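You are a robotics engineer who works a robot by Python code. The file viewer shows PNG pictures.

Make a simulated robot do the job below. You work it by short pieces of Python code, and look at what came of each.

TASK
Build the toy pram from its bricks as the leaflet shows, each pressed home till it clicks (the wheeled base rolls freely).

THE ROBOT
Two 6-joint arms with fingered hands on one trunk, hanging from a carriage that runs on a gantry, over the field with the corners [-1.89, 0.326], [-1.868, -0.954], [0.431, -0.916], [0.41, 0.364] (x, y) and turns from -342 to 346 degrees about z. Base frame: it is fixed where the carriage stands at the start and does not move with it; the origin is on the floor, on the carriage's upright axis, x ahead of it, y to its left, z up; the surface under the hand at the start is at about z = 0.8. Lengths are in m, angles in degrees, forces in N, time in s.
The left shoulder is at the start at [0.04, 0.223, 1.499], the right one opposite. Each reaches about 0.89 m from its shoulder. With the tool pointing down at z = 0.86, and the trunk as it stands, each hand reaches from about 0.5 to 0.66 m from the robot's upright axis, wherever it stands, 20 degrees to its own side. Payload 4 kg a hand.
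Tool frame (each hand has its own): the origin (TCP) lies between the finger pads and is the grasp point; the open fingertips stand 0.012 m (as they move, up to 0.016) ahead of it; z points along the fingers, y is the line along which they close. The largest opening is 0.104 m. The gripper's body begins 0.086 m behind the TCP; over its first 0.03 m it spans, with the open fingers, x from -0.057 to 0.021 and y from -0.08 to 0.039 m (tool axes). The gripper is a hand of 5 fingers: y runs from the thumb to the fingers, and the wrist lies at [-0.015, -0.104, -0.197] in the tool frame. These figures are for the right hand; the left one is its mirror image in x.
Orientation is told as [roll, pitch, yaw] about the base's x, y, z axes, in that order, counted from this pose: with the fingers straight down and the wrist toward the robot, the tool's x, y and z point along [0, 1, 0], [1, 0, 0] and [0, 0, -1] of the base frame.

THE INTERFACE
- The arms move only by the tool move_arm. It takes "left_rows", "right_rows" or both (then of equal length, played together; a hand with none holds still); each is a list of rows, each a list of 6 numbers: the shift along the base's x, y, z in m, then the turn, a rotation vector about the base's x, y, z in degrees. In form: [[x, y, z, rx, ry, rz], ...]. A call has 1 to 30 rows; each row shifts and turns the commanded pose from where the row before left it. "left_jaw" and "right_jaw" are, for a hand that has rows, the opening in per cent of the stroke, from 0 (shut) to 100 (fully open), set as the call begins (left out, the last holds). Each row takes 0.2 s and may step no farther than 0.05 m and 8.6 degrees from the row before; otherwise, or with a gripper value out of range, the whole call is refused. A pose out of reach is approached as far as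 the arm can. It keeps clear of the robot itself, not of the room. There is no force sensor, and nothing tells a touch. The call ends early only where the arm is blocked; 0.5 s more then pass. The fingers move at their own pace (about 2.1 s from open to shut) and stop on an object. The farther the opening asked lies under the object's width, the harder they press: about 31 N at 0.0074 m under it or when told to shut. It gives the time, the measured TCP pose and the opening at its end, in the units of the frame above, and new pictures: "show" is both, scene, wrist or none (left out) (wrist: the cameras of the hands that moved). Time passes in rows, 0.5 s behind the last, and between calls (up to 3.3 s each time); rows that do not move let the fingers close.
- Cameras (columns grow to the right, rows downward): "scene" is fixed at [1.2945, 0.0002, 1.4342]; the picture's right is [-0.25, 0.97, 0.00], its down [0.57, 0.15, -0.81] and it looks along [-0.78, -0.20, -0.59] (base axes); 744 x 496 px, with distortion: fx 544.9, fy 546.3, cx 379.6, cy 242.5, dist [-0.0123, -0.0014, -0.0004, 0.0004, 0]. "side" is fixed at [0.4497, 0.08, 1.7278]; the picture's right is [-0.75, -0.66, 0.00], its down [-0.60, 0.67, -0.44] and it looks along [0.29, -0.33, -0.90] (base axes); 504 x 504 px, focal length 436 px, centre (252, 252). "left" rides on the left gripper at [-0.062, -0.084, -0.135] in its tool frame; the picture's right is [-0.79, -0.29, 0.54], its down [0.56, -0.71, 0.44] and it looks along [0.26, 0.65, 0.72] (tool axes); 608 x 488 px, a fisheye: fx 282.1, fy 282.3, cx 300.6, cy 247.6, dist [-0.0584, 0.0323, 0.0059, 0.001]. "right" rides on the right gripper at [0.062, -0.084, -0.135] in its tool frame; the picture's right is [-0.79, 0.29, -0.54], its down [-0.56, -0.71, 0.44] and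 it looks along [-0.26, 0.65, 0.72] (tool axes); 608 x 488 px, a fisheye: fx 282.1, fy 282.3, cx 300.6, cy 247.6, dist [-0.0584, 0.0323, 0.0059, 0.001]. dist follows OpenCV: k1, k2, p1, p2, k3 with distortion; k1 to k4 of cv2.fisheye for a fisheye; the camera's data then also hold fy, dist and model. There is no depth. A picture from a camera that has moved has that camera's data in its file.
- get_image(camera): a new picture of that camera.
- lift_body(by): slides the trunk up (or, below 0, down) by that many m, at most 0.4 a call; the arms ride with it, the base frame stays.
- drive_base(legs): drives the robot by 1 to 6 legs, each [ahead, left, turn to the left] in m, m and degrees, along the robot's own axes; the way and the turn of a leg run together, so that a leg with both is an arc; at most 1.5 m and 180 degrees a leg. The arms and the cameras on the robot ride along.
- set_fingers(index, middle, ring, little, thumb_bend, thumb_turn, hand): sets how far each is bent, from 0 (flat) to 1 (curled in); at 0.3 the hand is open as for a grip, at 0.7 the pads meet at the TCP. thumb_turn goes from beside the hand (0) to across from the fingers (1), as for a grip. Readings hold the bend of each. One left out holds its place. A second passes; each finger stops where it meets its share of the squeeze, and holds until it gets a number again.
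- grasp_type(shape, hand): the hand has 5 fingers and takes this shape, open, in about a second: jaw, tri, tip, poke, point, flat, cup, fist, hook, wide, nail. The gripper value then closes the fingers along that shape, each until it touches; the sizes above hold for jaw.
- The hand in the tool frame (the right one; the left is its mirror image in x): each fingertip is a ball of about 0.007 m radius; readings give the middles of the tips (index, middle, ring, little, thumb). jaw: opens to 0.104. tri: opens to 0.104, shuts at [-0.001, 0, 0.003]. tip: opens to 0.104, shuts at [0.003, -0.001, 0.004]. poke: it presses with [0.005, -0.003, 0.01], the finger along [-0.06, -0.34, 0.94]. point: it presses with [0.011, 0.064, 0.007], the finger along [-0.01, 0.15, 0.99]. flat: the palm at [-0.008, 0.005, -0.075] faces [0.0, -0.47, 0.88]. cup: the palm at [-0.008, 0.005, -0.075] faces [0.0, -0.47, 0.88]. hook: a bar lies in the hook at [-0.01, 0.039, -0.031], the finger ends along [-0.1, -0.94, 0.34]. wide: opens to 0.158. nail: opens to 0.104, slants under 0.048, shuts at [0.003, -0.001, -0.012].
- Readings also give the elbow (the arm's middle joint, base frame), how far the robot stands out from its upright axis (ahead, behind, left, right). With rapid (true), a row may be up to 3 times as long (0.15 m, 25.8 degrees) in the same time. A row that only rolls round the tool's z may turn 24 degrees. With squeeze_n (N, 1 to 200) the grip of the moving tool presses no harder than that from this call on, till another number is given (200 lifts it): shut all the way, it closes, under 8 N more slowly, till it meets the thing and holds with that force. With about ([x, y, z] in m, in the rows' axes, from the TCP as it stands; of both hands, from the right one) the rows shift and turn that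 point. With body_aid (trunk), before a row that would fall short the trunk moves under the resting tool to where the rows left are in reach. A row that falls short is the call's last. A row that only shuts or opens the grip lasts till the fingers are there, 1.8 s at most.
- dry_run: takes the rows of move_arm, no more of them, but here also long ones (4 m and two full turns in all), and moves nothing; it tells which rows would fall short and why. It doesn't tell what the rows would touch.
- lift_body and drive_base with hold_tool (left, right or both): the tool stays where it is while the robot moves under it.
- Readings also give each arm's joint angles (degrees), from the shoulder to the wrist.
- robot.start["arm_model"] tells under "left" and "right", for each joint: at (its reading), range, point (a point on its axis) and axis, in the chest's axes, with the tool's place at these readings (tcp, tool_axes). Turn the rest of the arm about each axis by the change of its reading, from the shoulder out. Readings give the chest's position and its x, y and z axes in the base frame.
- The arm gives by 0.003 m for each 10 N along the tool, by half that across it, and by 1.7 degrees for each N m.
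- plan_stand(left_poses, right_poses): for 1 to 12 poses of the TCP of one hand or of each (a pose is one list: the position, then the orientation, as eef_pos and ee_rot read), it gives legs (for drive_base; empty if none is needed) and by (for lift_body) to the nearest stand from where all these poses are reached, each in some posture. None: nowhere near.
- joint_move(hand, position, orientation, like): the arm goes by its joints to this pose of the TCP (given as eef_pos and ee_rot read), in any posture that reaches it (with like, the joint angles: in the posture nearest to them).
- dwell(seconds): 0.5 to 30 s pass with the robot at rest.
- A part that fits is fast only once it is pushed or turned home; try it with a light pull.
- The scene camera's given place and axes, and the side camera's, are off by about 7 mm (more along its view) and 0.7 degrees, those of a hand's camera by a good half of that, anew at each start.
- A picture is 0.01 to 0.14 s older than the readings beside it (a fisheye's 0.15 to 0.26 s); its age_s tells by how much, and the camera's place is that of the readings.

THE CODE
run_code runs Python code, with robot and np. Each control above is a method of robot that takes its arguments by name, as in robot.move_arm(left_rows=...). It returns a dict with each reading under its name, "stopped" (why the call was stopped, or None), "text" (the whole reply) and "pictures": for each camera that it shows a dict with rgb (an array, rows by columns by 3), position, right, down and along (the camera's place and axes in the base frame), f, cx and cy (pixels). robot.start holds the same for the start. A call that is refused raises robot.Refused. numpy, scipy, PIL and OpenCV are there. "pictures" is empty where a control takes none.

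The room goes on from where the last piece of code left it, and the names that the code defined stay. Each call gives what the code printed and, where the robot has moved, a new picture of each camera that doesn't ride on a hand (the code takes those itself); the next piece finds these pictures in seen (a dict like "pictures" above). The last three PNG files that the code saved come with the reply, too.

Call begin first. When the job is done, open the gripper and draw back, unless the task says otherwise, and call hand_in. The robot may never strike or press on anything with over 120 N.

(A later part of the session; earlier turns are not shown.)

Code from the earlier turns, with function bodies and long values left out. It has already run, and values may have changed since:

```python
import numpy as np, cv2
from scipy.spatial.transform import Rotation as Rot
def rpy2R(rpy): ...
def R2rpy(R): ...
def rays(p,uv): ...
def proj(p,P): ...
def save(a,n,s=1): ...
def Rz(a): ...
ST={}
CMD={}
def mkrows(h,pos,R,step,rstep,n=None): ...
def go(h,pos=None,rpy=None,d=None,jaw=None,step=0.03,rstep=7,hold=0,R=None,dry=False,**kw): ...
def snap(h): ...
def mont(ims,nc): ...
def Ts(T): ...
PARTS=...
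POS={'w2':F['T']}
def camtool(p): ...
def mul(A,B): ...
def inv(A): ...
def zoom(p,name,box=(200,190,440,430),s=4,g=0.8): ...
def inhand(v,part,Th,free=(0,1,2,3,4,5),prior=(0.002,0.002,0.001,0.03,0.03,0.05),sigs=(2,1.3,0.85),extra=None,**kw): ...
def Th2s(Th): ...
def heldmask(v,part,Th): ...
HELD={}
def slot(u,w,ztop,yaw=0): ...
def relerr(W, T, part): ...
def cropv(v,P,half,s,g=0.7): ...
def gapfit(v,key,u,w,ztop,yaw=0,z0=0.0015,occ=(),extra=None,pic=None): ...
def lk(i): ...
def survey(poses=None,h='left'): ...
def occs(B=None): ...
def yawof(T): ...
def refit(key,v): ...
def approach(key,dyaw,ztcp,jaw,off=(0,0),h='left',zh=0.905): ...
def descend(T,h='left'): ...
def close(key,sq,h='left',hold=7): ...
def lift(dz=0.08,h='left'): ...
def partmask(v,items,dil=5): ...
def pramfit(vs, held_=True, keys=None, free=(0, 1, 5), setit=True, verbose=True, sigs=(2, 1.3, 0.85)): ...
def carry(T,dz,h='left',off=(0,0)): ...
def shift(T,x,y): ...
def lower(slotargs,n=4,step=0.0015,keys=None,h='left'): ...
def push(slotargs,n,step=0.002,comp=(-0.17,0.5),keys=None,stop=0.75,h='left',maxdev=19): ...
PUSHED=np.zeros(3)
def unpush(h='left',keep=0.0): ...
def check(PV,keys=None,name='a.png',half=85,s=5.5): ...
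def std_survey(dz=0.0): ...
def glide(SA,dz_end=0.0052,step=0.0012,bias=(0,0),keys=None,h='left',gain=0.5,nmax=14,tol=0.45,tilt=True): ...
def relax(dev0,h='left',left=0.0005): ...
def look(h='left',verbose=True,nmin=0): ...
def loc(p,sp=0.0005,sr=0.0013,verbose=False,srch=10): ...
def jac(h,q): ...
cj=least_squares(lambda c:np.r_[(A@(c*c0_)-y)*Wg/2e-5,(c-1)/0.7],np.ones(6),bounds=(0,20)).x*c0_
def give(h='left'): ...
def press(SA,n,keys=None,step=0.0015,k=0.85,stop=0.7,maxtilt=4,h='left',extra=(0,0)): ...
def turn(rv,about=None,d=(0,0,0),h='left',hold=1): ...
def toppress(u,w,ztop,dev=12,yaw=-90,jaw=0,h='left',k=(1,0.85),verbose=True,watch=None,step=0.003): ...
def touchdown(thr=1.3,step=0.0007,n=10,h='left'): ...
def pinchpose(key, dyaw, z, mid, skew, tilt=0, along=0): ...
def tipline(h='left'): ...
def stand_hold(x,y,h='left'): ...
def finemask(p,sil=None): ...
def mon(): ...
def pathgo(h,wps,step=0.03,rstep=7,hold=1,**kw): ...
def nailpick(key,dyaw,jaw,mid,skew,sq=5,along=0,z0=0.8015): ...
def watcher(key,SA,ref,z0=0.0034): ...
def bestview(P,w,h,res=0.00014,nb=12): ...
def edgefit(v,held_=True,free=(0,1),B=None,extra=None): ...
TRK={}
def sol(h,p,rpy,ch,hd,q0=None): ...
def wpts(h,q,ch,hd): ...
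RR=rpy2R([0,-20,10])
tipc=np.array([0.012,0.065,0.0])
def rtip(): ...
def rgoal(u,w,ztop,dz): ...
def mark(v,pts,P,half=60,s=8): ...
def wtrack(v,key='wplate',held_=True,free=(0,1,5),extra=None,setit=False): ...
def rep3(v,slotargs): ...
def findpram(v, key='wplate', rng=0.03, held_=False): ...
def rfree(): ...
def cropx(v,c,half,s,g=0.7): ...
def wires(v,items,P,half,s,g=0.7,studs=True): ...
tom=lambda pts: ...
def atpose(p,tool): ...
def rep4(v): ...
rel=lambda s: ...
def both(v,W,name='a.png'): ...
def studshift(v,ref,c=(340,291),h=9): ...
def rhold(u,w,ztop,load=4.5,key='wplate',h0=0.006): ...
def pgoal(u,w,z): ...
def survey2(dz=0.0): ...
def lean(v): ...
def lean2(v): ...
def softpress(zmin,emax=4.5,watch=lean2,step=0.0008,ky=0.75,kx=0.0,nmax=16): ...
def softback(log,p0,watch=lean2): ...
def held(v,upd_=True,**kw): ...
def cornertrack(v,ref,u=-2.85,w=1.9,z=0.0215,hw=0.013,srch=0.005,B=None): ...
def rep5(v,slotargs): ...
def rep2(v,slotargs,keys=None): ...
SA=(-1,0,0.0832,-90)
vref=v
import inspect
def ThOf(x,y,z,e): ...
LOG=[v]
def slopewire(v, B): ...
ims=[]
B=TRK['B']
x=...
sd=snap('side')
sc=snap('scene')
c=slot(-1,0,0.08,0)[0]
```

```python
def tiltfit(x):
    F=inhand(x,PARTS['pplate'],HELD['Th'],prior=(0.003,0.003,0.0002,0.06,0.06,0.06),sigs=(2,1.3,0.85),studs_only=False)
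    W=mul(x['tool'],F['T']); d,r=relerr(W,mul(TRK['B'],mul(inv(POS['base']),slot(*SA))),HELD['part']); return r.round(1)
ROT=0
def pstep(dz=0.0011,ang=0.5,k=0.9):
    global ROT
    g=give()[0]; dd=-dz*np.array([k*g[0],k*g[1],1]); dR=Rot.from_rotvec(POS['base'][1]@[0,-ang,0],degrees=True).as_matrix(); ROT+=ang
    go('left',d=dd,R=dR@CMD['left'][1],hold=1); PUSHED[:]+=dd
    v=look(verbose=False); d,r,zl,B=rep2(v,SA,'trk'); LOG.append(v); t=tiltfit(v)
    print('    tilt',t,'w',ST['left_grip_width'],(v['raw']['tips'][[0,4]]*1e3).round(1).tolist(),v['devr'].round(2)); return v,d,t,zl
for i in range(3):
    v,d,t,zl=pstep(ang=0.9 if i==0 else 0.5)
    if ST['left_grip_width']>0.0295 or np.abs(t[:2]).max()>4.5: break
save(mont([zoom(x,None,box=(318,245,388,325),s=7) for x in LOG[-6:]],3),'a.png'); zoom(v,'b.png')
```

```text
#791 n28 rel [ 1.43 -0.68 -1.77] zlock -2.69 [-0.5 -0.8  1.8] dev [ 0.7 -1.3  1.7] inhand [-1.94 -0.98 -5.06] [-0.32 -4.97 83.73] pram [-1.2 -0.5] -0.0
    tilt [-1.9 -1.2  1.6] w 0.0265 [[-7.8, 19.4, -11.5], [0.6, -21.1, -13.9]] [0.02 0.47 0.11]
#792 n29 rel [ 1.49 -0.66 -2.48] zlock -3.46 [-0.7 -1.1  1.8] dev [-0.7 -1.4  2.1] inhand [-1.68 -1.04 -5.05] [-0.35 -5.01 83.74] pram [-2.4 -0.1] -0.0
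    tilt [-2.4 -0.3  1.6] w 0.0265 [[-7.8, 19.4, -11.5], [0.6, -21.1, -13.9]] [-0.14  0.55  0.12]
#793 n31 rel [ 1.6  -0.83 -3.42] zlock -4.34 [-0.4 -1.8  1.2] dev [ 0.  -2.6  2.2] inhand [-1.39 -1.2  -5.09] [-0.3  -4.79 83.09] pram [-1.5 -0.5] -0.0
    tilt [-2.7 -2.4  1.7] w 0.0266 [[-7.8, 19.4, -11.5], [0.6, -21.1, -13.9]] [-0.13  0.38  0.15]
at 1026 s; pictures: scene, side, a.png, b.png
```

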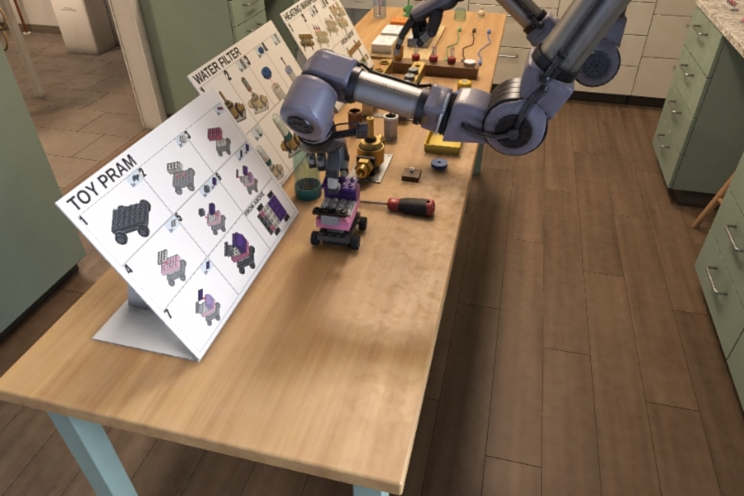

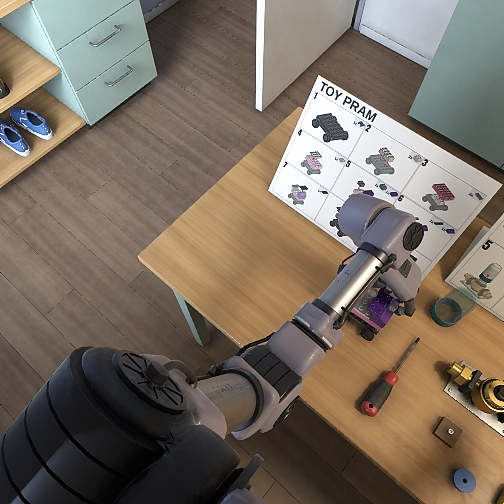

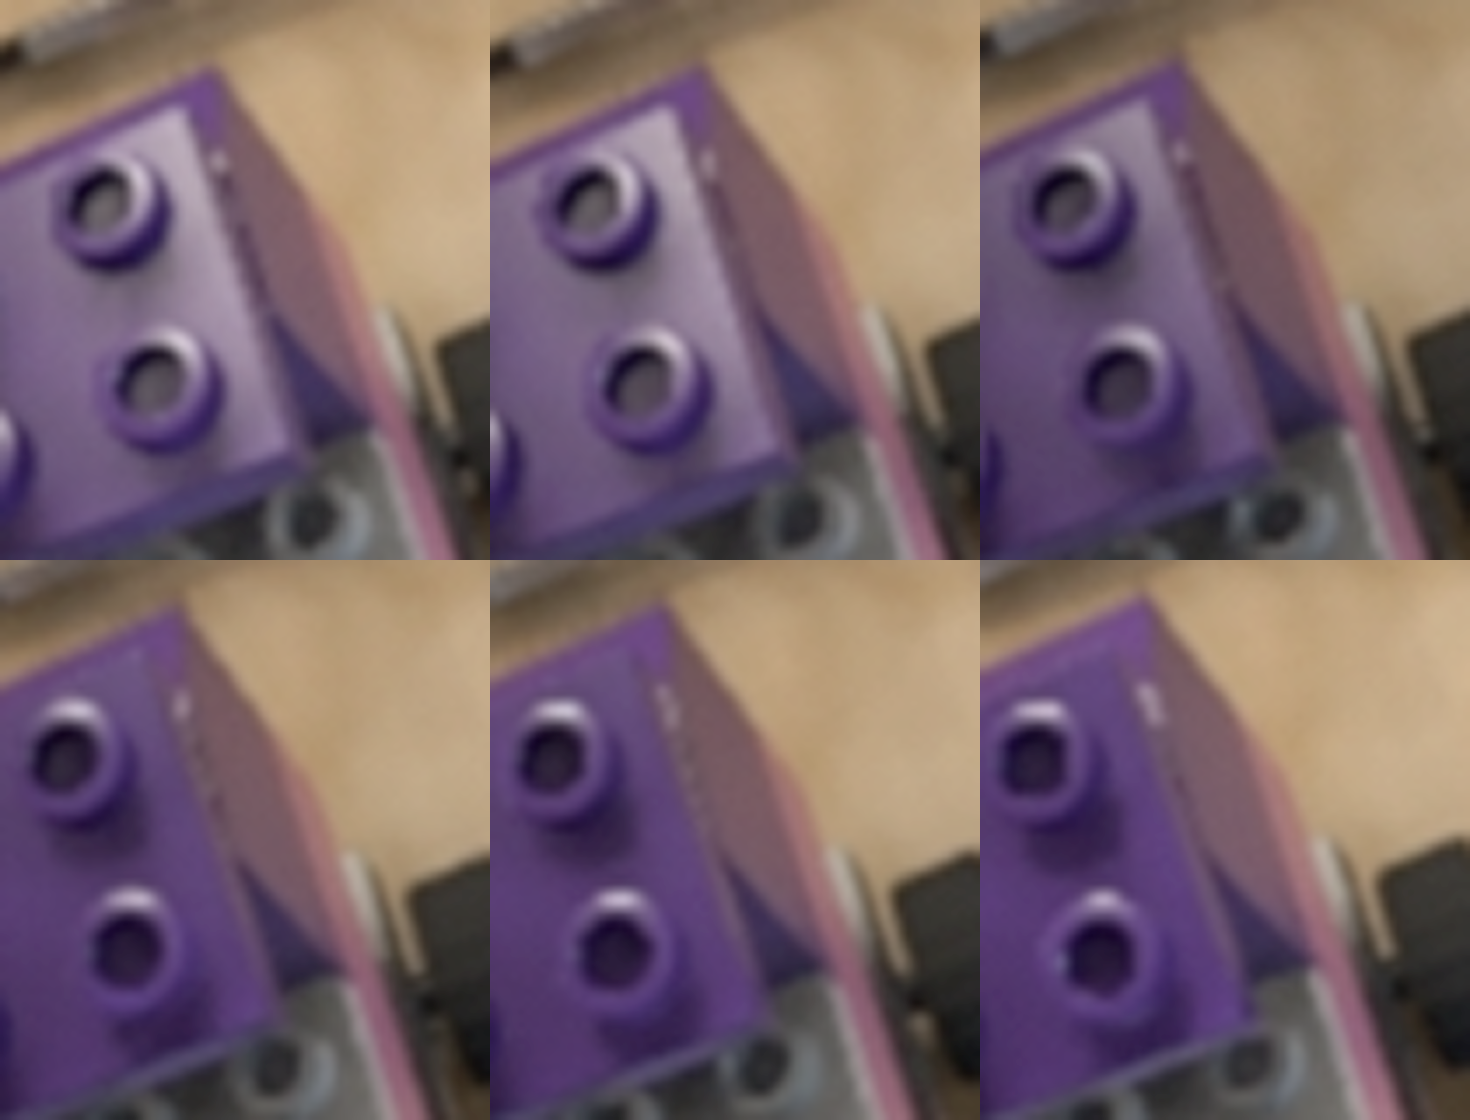

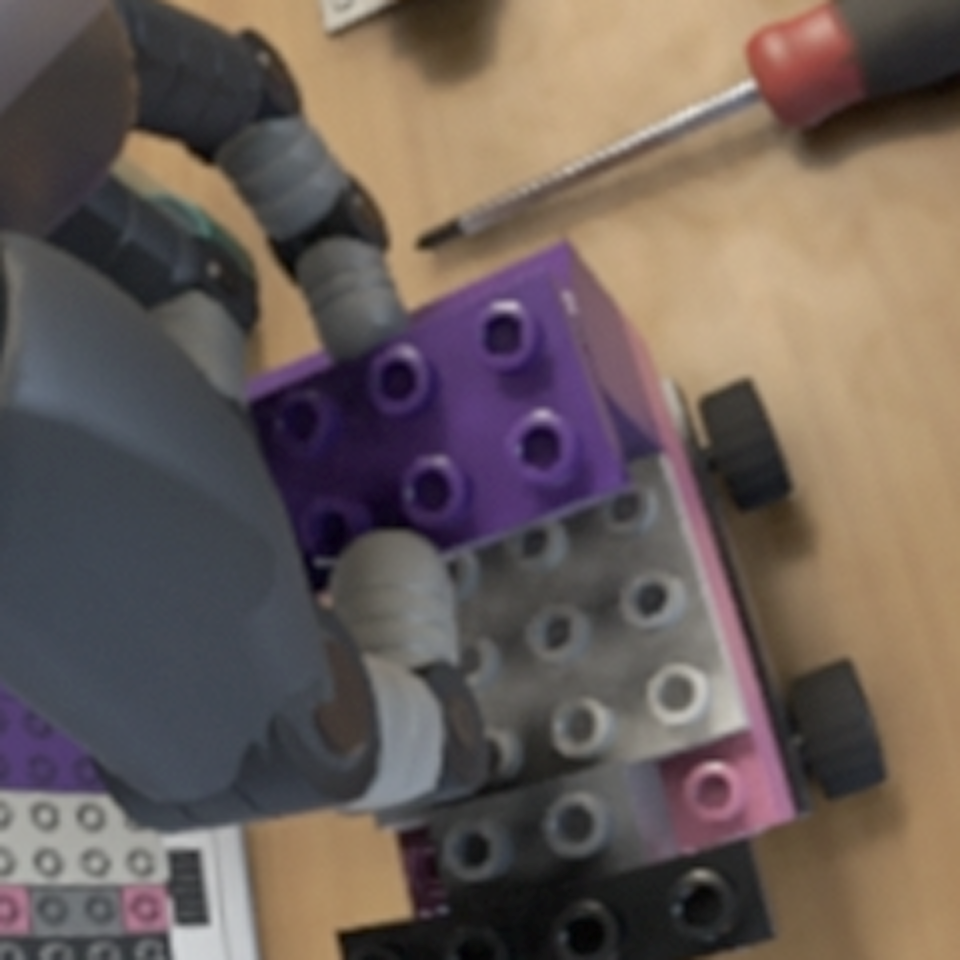

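```python
B=TRK['B']; Tslot=mul(B,mul(inv(POS['base']),slot(*SA)))
def tilted(a,dz,du=0,B=None):
    # plate tipped by a degrees (overhang down) about the stud row, whose underside is dz over home
    B=TRK['B'] if B is None else B
    piv=np.array([-1.5*.016,0,0.0768+dz]); Rr=Rot.from_rotvec([0,a,0],degrees=True).as_matrix()
    c=piv+Rr@np.array([0.008,0,0.0064])+[du,0,0]
    return mul(B,(c,Rr@Rz(-90)))
x=LOG[-1]
for a in (0,6,12,18):
    T=tilted(a,0.004); Th=mul(inv(x['tool']),T)
    for so in (True,False):
        F=inhand(x,PARTS['pplate'],Th,prior=(0.002,0.002,0.002,0.3,0.3,0.1),sigs=(3,2,1.3,0.85),studs_only=so,iters=8)
        W=mul(x['tool'],F['T']); d,r=relerr(W,Tslot,HELD['part']); print(a,so,d.round(2),r.round(1),np.degrees(F['sd'][3:]).round(1),F.get('rms'))
sd=snap('side'); sc=snap('scene'); c=slot(-1,0,0.08,0)[0]
save(np.hstack([cropv(sc,c,40,10),cropv(sd,c,40,10)]),'a.png')
save(wires(x,[(PARTS['pplate'],W,(0,255,0))],slot(-1,0,0.08,0)[0],70,7),'b.png'); print(F.keys())
```

```text
0 True [2.26 0.98 3.35] [0.2 6.1 1. ] [0.9 1.  0.5] None
0 False [1.03 0.48 2.86] [-1.   8.6  0.4] [0.8 0.9 0.5] None
6 True [1.47 0.56 2.52] [-0.4  7.3  0.9] [1.1 1.  0.6] None
6 False [0.96 0.47 2.8 ] [-1.   8.7  0.4] [0.8 0.9 0.5] None
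12 True [1.96 0.37 1.9 ] [-0.5  5.2  1.5] [1.1 1.1 0.5] None
12 False [0.94 0.41 2.69] [-1.1  8.6  0.5] [0.8 0.8 0.5] None
18 True [1.95 0.31 1.92] [-0.8  4.8  1.4] [1.1 1.1 0.6] None
18 False [0.39 0.09 1.85] [-1.3  9.2  0.5] [0.9 0.9 0.5] None
dict_keys(['T', 'part', 'G', 'V', 'sd', 'res'])
at 1026 s; pictures: a.png, b.png
```

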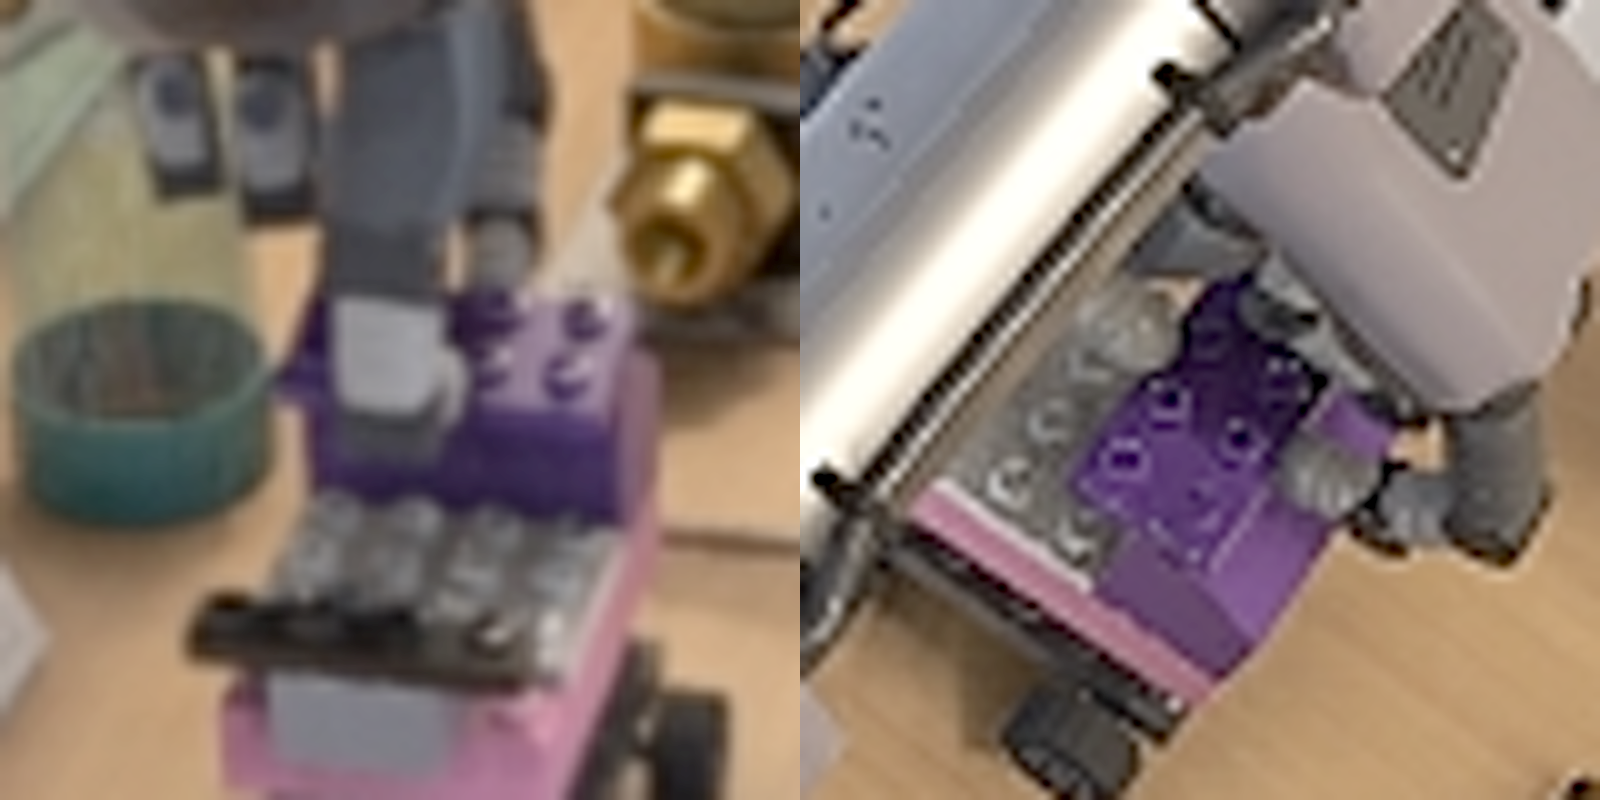

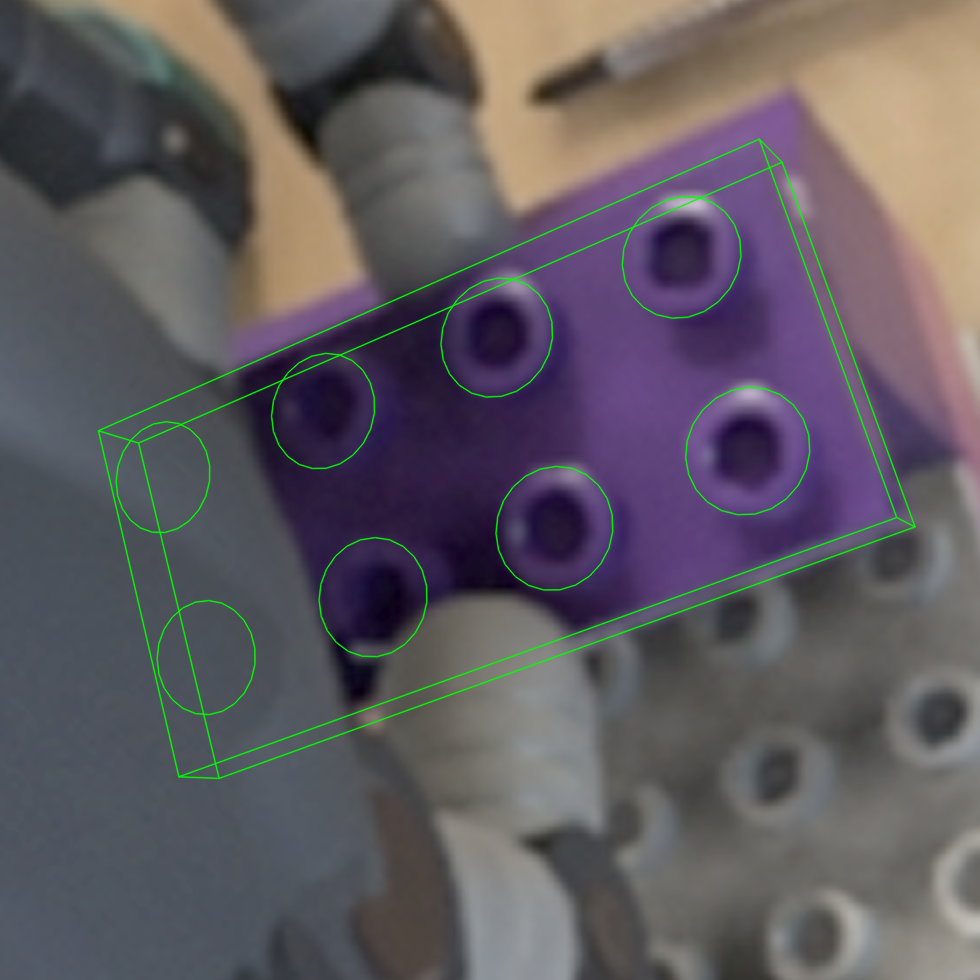

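```python
FT=F['T']; x=LOG[-1]; x0=LOG[0]
q=camtool(x['raw']); q0=camtool(x0['raw'])
print('proj tips now',proj(q,x['raw']['tips'][[0,4]]).round(1),'before',proj(q0,x0['raw']['tips'][[0,4]]).round(1))
print('cam',q['position'],Th2s(FT))
def zt(p,tp):
    a=zoom(p,None,box=(260,235,330,365),s=8).copy(); qq=camtool(p['raw'])
    for t in tp:
        u=proj(qq,t)[0]; r=282*0.007/np.linalg.norm(t-np.array(qq['position']))
        cv2.circle(a,(int((u[0]-260+0.5)*8),int((u[1]-235+0.5)*8)),int(r*8),(255,0,0),1)
    return a
save(np.hstack([zt(p,p['raw']['tips'][[0,4]]) for p in (vref,x0,x)]),'a.png'); print(vref['raw']['tips'][[0,4]])
```

```text
proj tips now [[288.9 270.9]
 [294.9 336.6]] before [[289.8 272. ]
 [297.9 338.5]]
cam [-0.0616428  -0.07971968 -0.13380957] [ -2.76  -1.59 -10.18] [-11.26  -5.62  82.52]
[[-0.008   0.0179 -0.0118]
 [-0.0007 -0.02   -0.013 ]]
at 1026 s; pictures: a.png
```

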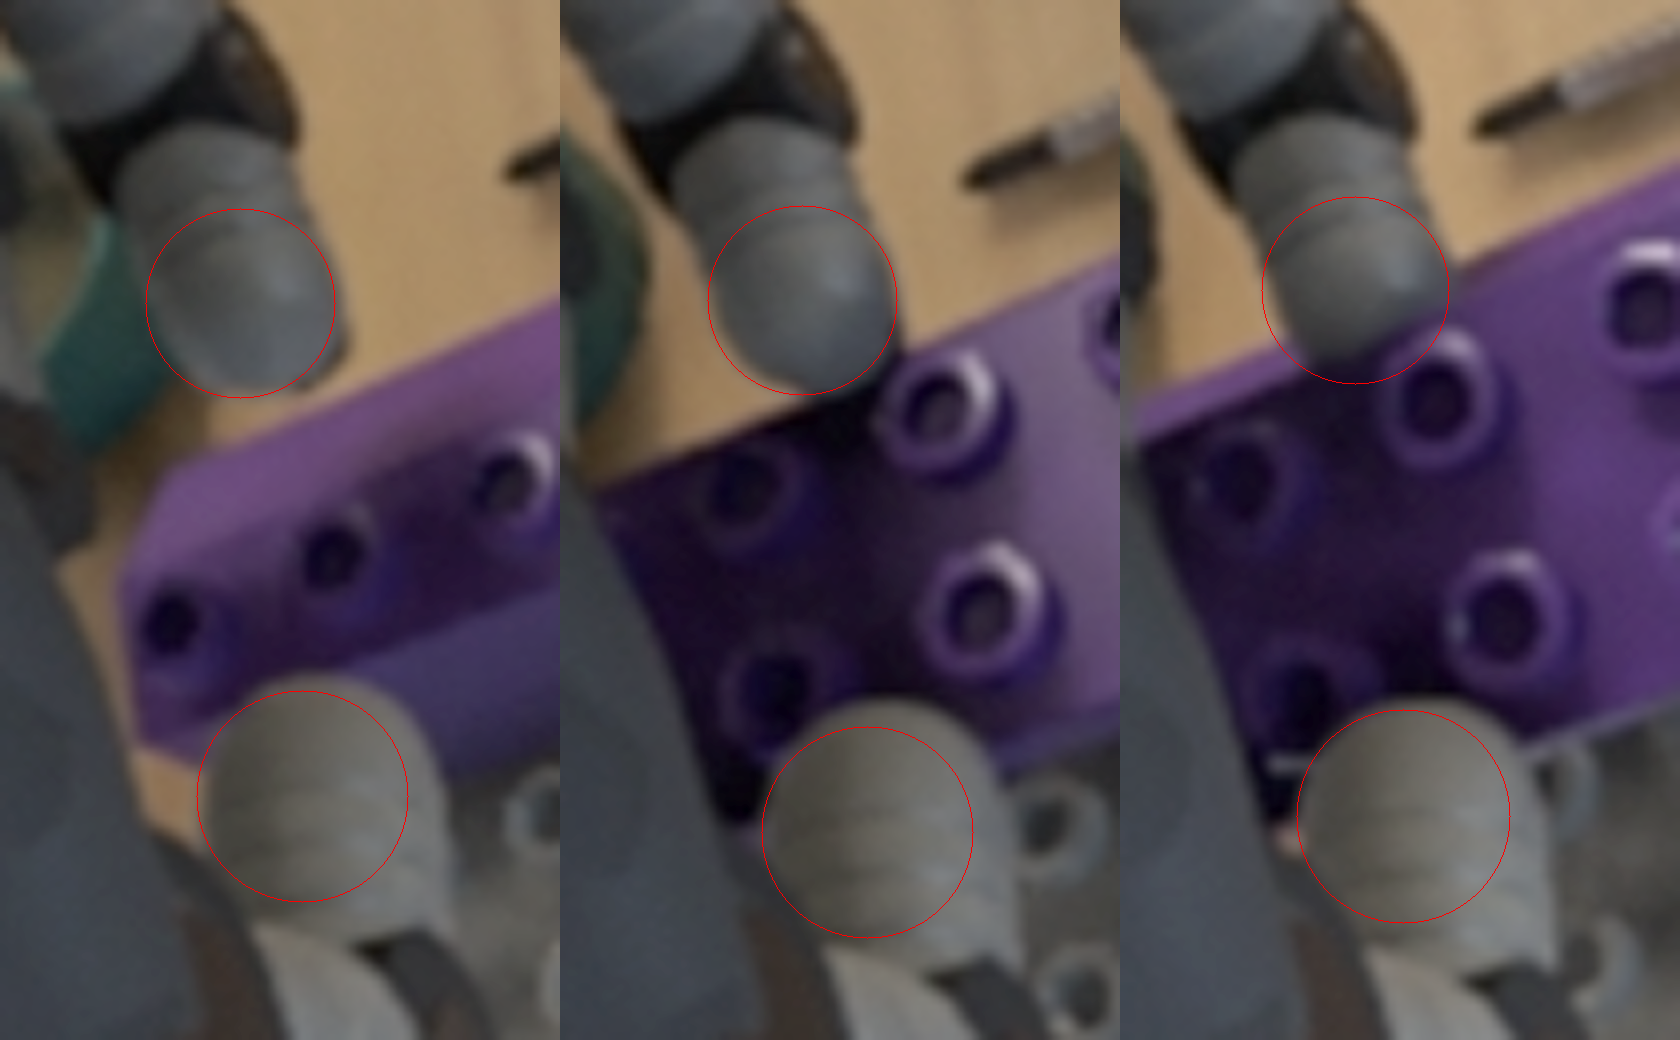

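```python
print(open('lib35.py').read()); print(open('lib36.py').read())
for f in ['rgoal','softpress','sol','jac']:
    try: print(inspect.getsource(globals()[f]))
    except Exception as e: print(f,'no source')
print(CMD['right'][0],R2rpy(CMD['right'][1]),ST['right_fingertips'],ST['right_bend'],ST['right_joint angles'],ST['left_joint angles'])
print({k:v_ for k,v_ in ST.items() if 'elbow' in k or 'chest' in k})
```

```text
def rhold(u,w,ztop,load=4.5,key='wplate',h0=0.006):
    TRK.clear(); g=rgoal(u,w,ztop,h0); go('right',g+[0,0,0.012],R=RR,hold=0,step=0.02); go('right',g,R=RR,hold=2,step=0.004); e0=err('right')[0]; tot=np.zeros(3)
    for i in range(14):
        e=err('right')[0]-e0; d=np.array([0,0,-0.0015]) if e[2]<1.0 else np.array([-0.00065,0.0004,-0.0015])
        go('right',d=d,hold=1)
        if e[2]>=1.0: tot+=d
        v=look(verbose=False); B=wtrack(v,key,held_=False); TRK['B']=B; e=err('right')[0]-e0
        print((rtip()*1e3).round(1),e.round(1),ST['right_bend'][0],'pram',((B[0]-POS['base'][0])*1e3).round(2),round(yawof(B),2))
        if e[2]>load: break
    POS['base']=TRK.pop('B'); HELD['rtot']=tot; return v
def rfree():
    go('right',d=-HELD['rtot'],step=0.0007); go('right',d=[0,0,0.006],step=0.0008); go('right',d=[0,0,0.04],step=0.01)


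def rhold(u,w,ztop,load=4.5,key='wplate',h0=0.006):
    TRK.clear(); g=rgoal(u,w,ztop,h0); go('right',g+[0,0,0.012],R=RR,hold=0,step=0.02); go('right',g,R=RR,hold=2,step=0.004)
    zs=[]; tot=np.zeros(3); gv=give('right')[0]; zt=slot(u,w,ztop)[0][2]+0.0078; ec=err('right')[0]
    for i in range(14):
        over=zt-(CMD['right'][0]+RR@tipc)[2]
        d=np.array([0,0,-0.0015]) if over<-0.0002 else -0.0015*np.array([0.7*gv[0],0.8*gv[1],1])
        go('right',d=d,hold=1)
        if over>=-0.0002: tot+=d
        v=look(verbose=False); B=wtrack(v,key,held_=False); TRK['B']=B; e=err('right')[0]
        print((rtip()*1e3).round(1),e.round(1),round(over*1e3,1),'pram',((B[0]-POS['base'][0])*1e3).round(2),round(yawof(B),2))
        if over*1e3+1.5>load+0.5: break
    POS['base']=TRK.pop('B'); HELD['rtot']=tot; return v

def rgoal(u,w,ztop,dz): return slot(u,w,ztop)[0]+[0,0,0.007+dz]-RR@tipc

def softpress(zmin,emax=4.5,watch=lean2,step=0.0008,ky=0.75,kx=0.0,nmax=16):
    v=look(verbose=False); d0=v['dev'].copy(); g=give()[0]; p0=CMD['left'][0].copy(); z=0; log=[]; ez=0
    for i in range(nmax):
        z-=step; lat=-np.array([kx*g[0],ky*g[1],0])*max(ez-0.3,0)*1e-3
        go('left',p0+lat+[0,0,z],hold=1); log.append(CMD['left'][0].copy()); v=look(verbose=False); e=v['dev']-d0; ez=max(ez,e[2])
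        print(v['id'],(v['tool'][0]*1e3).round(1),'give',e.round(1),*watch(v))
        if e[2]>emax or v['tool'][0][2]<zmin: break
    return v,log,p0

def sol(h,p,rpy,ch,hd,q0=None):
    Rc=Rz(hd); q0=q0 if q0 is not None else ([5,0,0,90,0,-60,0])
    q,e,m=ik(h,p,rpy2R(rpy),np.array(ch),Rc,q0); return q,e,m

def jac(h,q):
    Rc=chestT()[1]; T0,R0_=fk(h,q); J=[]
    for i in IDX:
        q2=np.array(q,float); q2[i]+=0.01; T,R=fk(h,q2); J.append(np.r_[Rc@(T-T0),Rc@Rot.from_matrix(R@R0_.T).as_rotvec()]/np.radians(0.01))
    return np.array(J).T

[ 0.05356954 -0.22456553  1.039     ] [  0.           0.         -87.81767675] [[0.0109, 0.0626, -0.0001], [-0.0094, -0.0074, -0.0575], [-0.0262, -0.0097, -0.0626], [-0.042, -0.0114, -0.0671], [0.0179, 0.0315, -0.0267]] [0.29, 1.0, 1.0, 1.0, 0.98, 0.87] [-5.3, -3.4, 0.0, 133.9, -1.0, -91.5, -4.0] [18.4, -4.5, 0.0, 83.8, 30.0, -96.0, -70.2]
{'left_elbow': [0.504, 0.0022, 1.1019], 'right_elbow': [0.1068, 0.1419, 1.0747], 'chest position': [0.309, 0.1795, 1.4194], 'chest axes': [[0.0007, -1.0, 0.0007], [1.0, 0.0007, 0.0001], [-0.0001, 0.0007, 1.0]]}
at 1026 s; pictures: none, as the robot has not moved
```

```python
print(R2rpy(RR),tipc); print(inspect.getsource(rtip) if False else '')
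POS['base']=TRK['B']; print(Ts(POS['base']))
RR2=rpy2R([0,-18,-65]); tipc2=np.array([0.0109,0.0626,-0.0001])
P=slot(-1.5,1.0,0.0832+0.004+0.0044)[0]+[0,0,0.007]
for off in ([-0.01,0.03,0.04],[0,0,0.0],[0,0,-0.012]):
    g=P+off-RR2@tipc2; print(g); 
    rows=mkrows('right',g,RR2,0.2,30); r=robot.dry_run(right_rows=rows); print(r['text'][:500])
q,e,m=sol('right',P-RR2@tipc2,[0,-18,-65],ST['chest position'],-90,ST['right_joint angles']); print(np.round(q,1),e,m)
J=jac('right',q); d_=(J*J[2])@cj; print(d_[:3]/d_[2],d_[2]*1e3)
```

```text
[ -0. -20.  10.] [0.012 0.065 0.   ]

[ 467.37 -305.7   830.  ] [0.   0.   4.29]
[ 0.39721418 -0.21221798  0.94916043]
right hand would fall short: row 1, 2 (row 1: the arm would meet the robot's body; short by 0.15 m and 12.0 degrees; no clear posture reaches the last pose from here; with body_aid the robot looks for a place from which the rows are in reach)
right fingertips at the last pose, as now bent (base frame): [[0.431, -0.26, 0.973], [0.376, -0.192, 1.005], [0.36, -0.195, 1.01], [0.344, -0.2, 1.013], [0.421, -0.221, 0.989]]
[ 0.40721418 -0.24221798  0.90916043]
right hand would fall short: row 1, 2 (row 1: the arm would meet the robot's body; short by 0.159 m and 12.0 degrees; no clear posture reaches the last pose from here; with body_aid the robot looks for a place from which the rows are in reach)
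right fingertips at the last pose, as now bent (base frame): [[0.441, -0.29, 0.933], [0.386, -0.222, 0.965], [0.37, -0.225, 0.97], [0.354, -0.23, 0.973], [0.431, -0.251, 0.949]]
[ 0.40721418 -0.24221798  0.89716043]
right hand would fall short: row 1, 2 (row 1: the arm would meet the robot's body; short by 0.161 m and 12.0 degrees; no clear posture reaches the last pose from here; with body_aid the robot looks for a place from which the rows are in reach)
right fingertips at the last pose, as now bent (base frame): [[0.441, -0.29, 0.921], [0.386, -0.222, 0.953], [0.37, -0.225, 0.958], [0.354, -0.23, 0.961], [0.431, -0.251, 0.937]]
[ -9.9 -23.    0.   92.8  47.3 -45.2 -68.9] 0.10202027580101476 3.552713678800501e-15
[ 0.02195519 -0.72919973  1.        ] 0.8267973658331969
at 1026 s; pictures: scene, side
```

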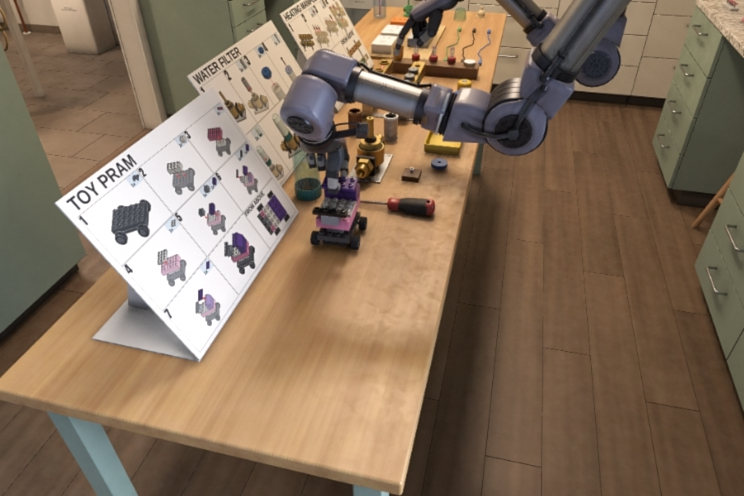

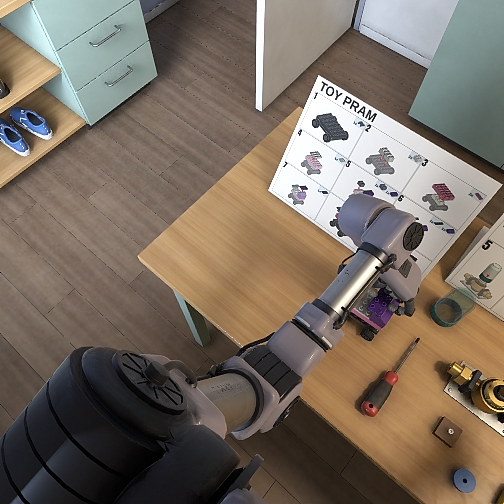

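```python
x=LOG[-1]; q=camtool(x['raw'])
for nm,px in (('DIP',(284,247)),('PIP',(262,212))):
    ry=rays(q,np.array([px],float))[0]; o=np.array(q['position']); t=(-0.011-o[0])/ry[0]; print(nm,((o+t*ry)*1e3).round(0))
def chain(pts,n=4):
    out=[]
    for a,b in zip(pts[:-1],pts[1:]):
        for s in np.linspace(0,1,n): out.append(np.array(a)*(1-s)+np.array(b)*s)
    return out
def palm(sx):
    S=[]
    for xx in (-45,-20,6):
        S+=chain([(sx*xx,22,-100,18),(sx*xx,-20,-112,20),(sx*xx*0.8,-60,-135,24)])
    S+=chain([(sx*-15,-70,-150,36),(sx*-15,-104,-197,45)])+[np.array((sx*62,-84,-135,26))]
    return S
LS=np.array(palm(-1)+chain([(-8,19,-12,7.5),(-10,33,-25,8.5),(-11,50,-48,9.5),(-11,35,-88,11)])+chain([(0.6,-21,-14,8),(0,-38,-28,10),(0,-45,-65,18),(0,-35,-100,22)])+sum([chain([(xx,-8,-60,8),(xx,33,-45,10),(xx,30,-88,11)]) for xx in (10,30,48)],[]),float)*1e-3
RS=np.array(palm(1)+chain([(11,63,0,7.5),(11,59,-22,8.5),(11,54,-48,9.5),(11,35,-88,11)])+chain([(18,31,-27,8),(10,5,-22,10),(0,-35,-55,18),(0,-35,-100,22)])+sum([chain([(-xx,-8,-60,8),(-xx,33,-45,10),(-xx,30,-88,11)]) for xx in (10,30,48)],[]),float)*1e-3
LW=LS[:,:3]@x['tool'][1].T+x['tool'][0]
def clear(p,R):
    W=RS[:,:3]@R.T+p; D=np.linalg.norm(W[:,None]-LW[None],axis=2)-RS[:,3][:,None]-LS[:,3][None]
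    gl=np.maximum(np.linalg.norm(W[:,:2]-[0.32,-0.42],axis=1)-0.04,W[:,2]-0.907)-RS[:,3]
    va=np.maximum(np.linalg.norm(W[:,:2]-[0.175,-0.32],axis=1)-0.04,W[:,2]-0.926)-RS[:,3]
    return D.min(),min(gl.min(),va.min()),(W[:,2]-RS[:,3])[len(palm(1))+3:].min()
P=slot(-1.5,1.5,0.0832+0.0044)[0]+[0,0,0.007]
res=[]
for yaw in range(-70,31,10):
    for pitch in (-5,-15,-25,-35,-45):
        for roll in (-40,-30,-20,-10,0,10):
            R=rpy2R([roll,pitch,yaw]); p=P-R@tipc2; c=clear(p,R)
            if c[0]<0.004: continue
            qq,e,m=sol('right',p,[roll,pitch,yaw],ST['chest position'],-90,[-5,-15,0,95,40,-50,-60])
            if e<0.002: 
                fd=R@np.array([-0.01,0.15,0.99]); res.append((roll,pitch,yaw,round(c[0]*1e3),round(c[1]*1e3),round(c[2],3),round(m,1),round(np.degrees(np.arccos(-fd[2]))),np.round(qq).astype(int).tolist()))
res.sort(key=lambda r:r[7])
for r in res[:45]: print(r)
```

```text
DIP [-11.  35. -14.]
PIP [-11.  58. -28.]
(10, -35, -40, 11, 66, np.float64(0.893), np.float64(0.5), 44, [-3, -22, 0, 88, 50, -57, -77])
(0, -35, -30, 10, 58, np.float64(0.896), np.float64(0.8), 44, [-2, -22, 0, 88, 49, -59, -84])
(10, -35, -30, 7, 25, np.float64(0.893), np.float64(4.6), 44, [4, -18, 0, 82, 54, -66, -78])
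(-10, -35, -20, 6, 50, np.float64(0.896), np.float64(1.7), 45, [-1, -21, 0, 87, 51, -61, -93])
(-20, -35, -10, 4, 40, np.float64(0.896), np.float64(3.2), 48, [1, -20, 0, 85, 54, -62, -103])
(-30, -35, -10, 11, 69, np.float64(0.894), np.float64(1.1), 52, [-4, -22, 0, 88, 56, -55, -113])
(10, -45, -50, 11, 85, np.float64(0.874), np.float64(1.8), 54, [-8, -21, 0, 84, 70, -46, -93])
(0, -45, -40, 11, 82, np.float64(0.876), np.float64(2.3), 54, [-7, -21, 0, 85, 69, -47, -98])
(10, -45, -40, 11, 66, np.float64(0.874), np.float64(5.9), 54, [-1, -17, 0, 80, 71, -54, -91])
(-10, -45, -30, 11, 81, np.float64(0.877), np.float64(3.2), 54, [-5, -20, 0, 84, 69, -49, -105])
(0, -45, -30, 11, 58, np.float64(0.876), np.float64(6.3), 54, [0, -17, 0, 80, 70, -56, -97])
(10, -45, -30, 11, 27, np.float64(0.874), np.float64(9.2), 54, [6, -14, 0, 73, 73, -63, -92])
(-10, -45, -20, 11, 49, np.float64(0.877), np.float64(7.1), 54, [1, -16, 0, 78, 71, -58, -104])
(0, -45, -20, 8, 16, np.float64(0.876), np.float64(9.4), 54, [7, -14, 0, 72, 72, -65, -98])
(10, -45, -20, 9, -18, np.float64(0.874), np.float64(11.5), 54, [15, -12, 0, 62, 75, -71, -94])
(-10, -45, -10, 4, 6, np.float64(0.877), np.float64(10.0), 54, [9, -13, 0, 70, 73, -67, -105])
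(-20, -45, -30, 11, 92, np.float64(0.877), np.float64(0.6), 57, [-9, -22, 0, 86, 72, -43, -117])
(-20, -45, -20, 11, 73, np.float64(0.877), np.float64(4.8), 57, [-4, -18, 0, 82, 72, -51, -113])
(-20, -45, -10, 9, 39, np.float64(0.877), np.float64(8.3), 57, [3, -15, 0, 76, 74, -60, -112])
(-40, -35, -10, 11, 91, np.float64(0.891), np.float64(0.0), 58, [-8, -23, 0, 89, 63, -48, -126])
(-40, -35, 0, 11, 60, np.float64(0.891), np.float64(4.2), 58, [-2, -19, 0, 85, 65, -56, -124])
(-40, -35, 10, 4, 18, np.float64(0.891), np.float64(7.8), 58, [6, -15, 0, 78, 68, -65, -125])
(-30, -45, -20, 11, 91, np.float64(0.875), np.float64(2.9), 60, [-8, -20, 0, 84, 78, -45, -126])
(-30, -45, -10, 11, 66, np.float64(0.875), np.float64(6.8), 60, [-1, -16, 0, 79, 78, -53, -123])
(-30, -45, 0, 7, 29, np.float64(0.875), np.float64(9.9), 60, [6, -13, 0, 72, 79, -62, -122])
(-40, -45, -20, 11, 104, np.float64(0.872), np.float64(2.0), 65, [-10, -21, 0, 83, 89, -39, -144])
(-40, -45, -10, 11, 89, np.float64(0.872), np.float64(5.7), 65, [-5, -17, 0, 80, 85, -48, -137])
(-40, -45, 0, 11, 58, np.float64(0.872), np.float64(9.0), 65, [2, -14, 0, 74, 84, -56, -133])
(-40, -45, 10, 6, 17, np.float64(0.872), np.float64(11.7), 65, [9, -11, 0, 66, 85, -65, -133])
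at 1026 s; pictures: none, as the robot has not moved
```

```python
LS=np.vstack([LS,np.array(chain([(-8,19,-12,7.5),(-11,35,-16,8.5),(-11,56,-32,9.5),(-11,35,-88,11)]),float)*1e-3]); LW=LS[:,:3]@x['tool'][1].T+x['tool'][0]
RSpoint=RS.copy()
RS=np.array(palm(1)+chain([(5,-3,3,7.5),(7,6,-20,8.5),(9,28,-42,10),(11,30,-88,11)])+chain([(10,-20,-45,8),(5,-42,-50,10),(0,-40,-75,16),(0,-35,-100,22)])+sum([chain([(-xx,-8,-60,8),(-xx,31,-45,10),(-xx,30,-88,11)]) for xx in (10,30,48)],[]),float)*1e-3
tipk=np.array([0.0054,-0.0006,0.0034])
res=[]
for yaw in range(-80,11,10):
    for pitch in (-25,-35,-45,-55):
        for roll in (-40,-30,-20,-10,0,10,20):
            R=rpy2R([roll,pitch,yaw]); p=P-R@tipk; c=clear(p,R)
            if c[0]<0.006: continue
            qq,e,m=sol('right',p,[roll,pitch,yaw],ST['chest position'],-90,[-5,-15,0,95,40,-50,-60])
            if e<0.002 and m>1: 
                fd=R@np.array([-0.06,-0.34,0.94]); res.append((roll,pitch,yaw,round(c[0]*1e3),round(c[1]*1e3),float(round(c[2],3)),float(round(m,1)),round(np.degrees(np.arccos(-fd[2]))),np.round(qq).astype(int).tolist()))
res.sort(key=lambda r:r[7])
for r in res[:40]: print(r)
```

```text
(-40, -55, -10, 8, 106, 0.904, 1.8, 48, [-5, -21, 0, 79, 93, -50, -139])
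at 1026 s; pictures: none, as the robot has not moved
```

```python
RS=RSpoint
for rpy in ([0,-38,-30],[5,-37,-32],[0,-42,-33]):
    RR2=rpy2R(rpy); fd=RR2@np.array([-0.01,0.15,0.99]); print(rpy,fd.round(2),np.round(clear(P-RR2@tipc2,RR2),4),np.round(clear(P-RR2@tipc2-[0,0,0.004],RR2),4))
    keep=CMD['right']; rows=[]
    for off in (-0.06*fd*[1,1,0]+[0,0,0.05],[0,0,0.012],[0,0,-0.012]):
        g=P+off-RR2@tipc2; rows+=mkrows('right',g,RR2,0.04,8); CMD['right']=(g,RR2)
    CMD['right']=keep
    r=robot.dry_run(right_rows=rows); print(len(rows),r['text'][:420])
    qq,e,m=sol('right',P-RR2@tipc2,rpy,ST['chest position'],-90,[-5,-15,0,95,40,-50,-60]); J=jac('right',qq); d_=(J*J[2])@cj; print(np.round(qq,1),m,d_[:3]/d_[2],d_[2]*1e3)
```

```text
[0, -38, -30] [ 0.63 -0.37 -0.69] [0.0071 0.0585 0.8898] [0.0063 0.0585 0.8858]
12 right hand would fall short: row 2, 3, 4, 5, 6, 7, 8, 9, 10, 11 (row 2: the arm would meet the robot's body; short by 0.009 m and 2.0 degrees; no clear posture reaches the last pose from here; it does with the tool turned by [10.0, -6.0, 9.0] degrees about the base axes; with body_aid the robot looks for a place from which the rows are in reach)
right fingertips at the last pose, as now bent (base frame): [[0.44, -0.
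[ -1.8 -20.5   0.   85.8  55.3 -58.2 -87.4] 2.511918264453765 [ 0.17840766 -0.67862835  1.        ] 0.8366748141422571
[5, -37, -32] [ 0.65 -0.31 -0.7 ] [0.0051 0.0509 0.8908] [0.0046 0.0509 0.8868]
12 right hand would fall short: row 3, 4, 5, 6, 7, 8, 9, 10, 11 (row 3: the arm would meet the robot's body; short by 0.037 m and 8.0 degrees; no clear posture reaches the last pose from here; it does with the tool turned by [12.0, 5.0, 7.0] degrees about the base axes; with body_aid the robot looks for a place from which the rows are in reach)
right fingertips at the last pose, as now bent (base frame): [[0.44, -0.282,
[ -0.5 -20.    0.   85.   54.6 -60.1 -82.8] 3.009033533228873 [ 0.20458867 -0.67704056  1.        ] 0.8225604664132787
[0, -42, -33] [ 0.64 -0.43 -0.64] [0.0101 0.0668 0.8821] [0.0099 0.0668 0.8781]
12 right hand would fall short: row 2, 3, 4, 5, 6, 7, 8, 9, 10, 11 (row 2: the arm would meet the robot's body; short by 0.013 m and 3.0 degrees; the last pose is in reach with the trunk moved by 0.1 m; with body_aid the robot looks for a place from which the rows are in reach)
right fingertips at the last pose, as now bent (base frame): [[0.44, -0.281, 0.917], [0.353, -0.25, 0.912], [0.339, -0.26, 0.915], [0.327, -0.27
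[ -3.  -19.5   0.   84.3  62.7 -54.3 -92.5] 3.486909294861455 [ 0.17095033 -0.67936017  1.        ] 0.858015162237277
at 1026 s; pictures: scene, side
```

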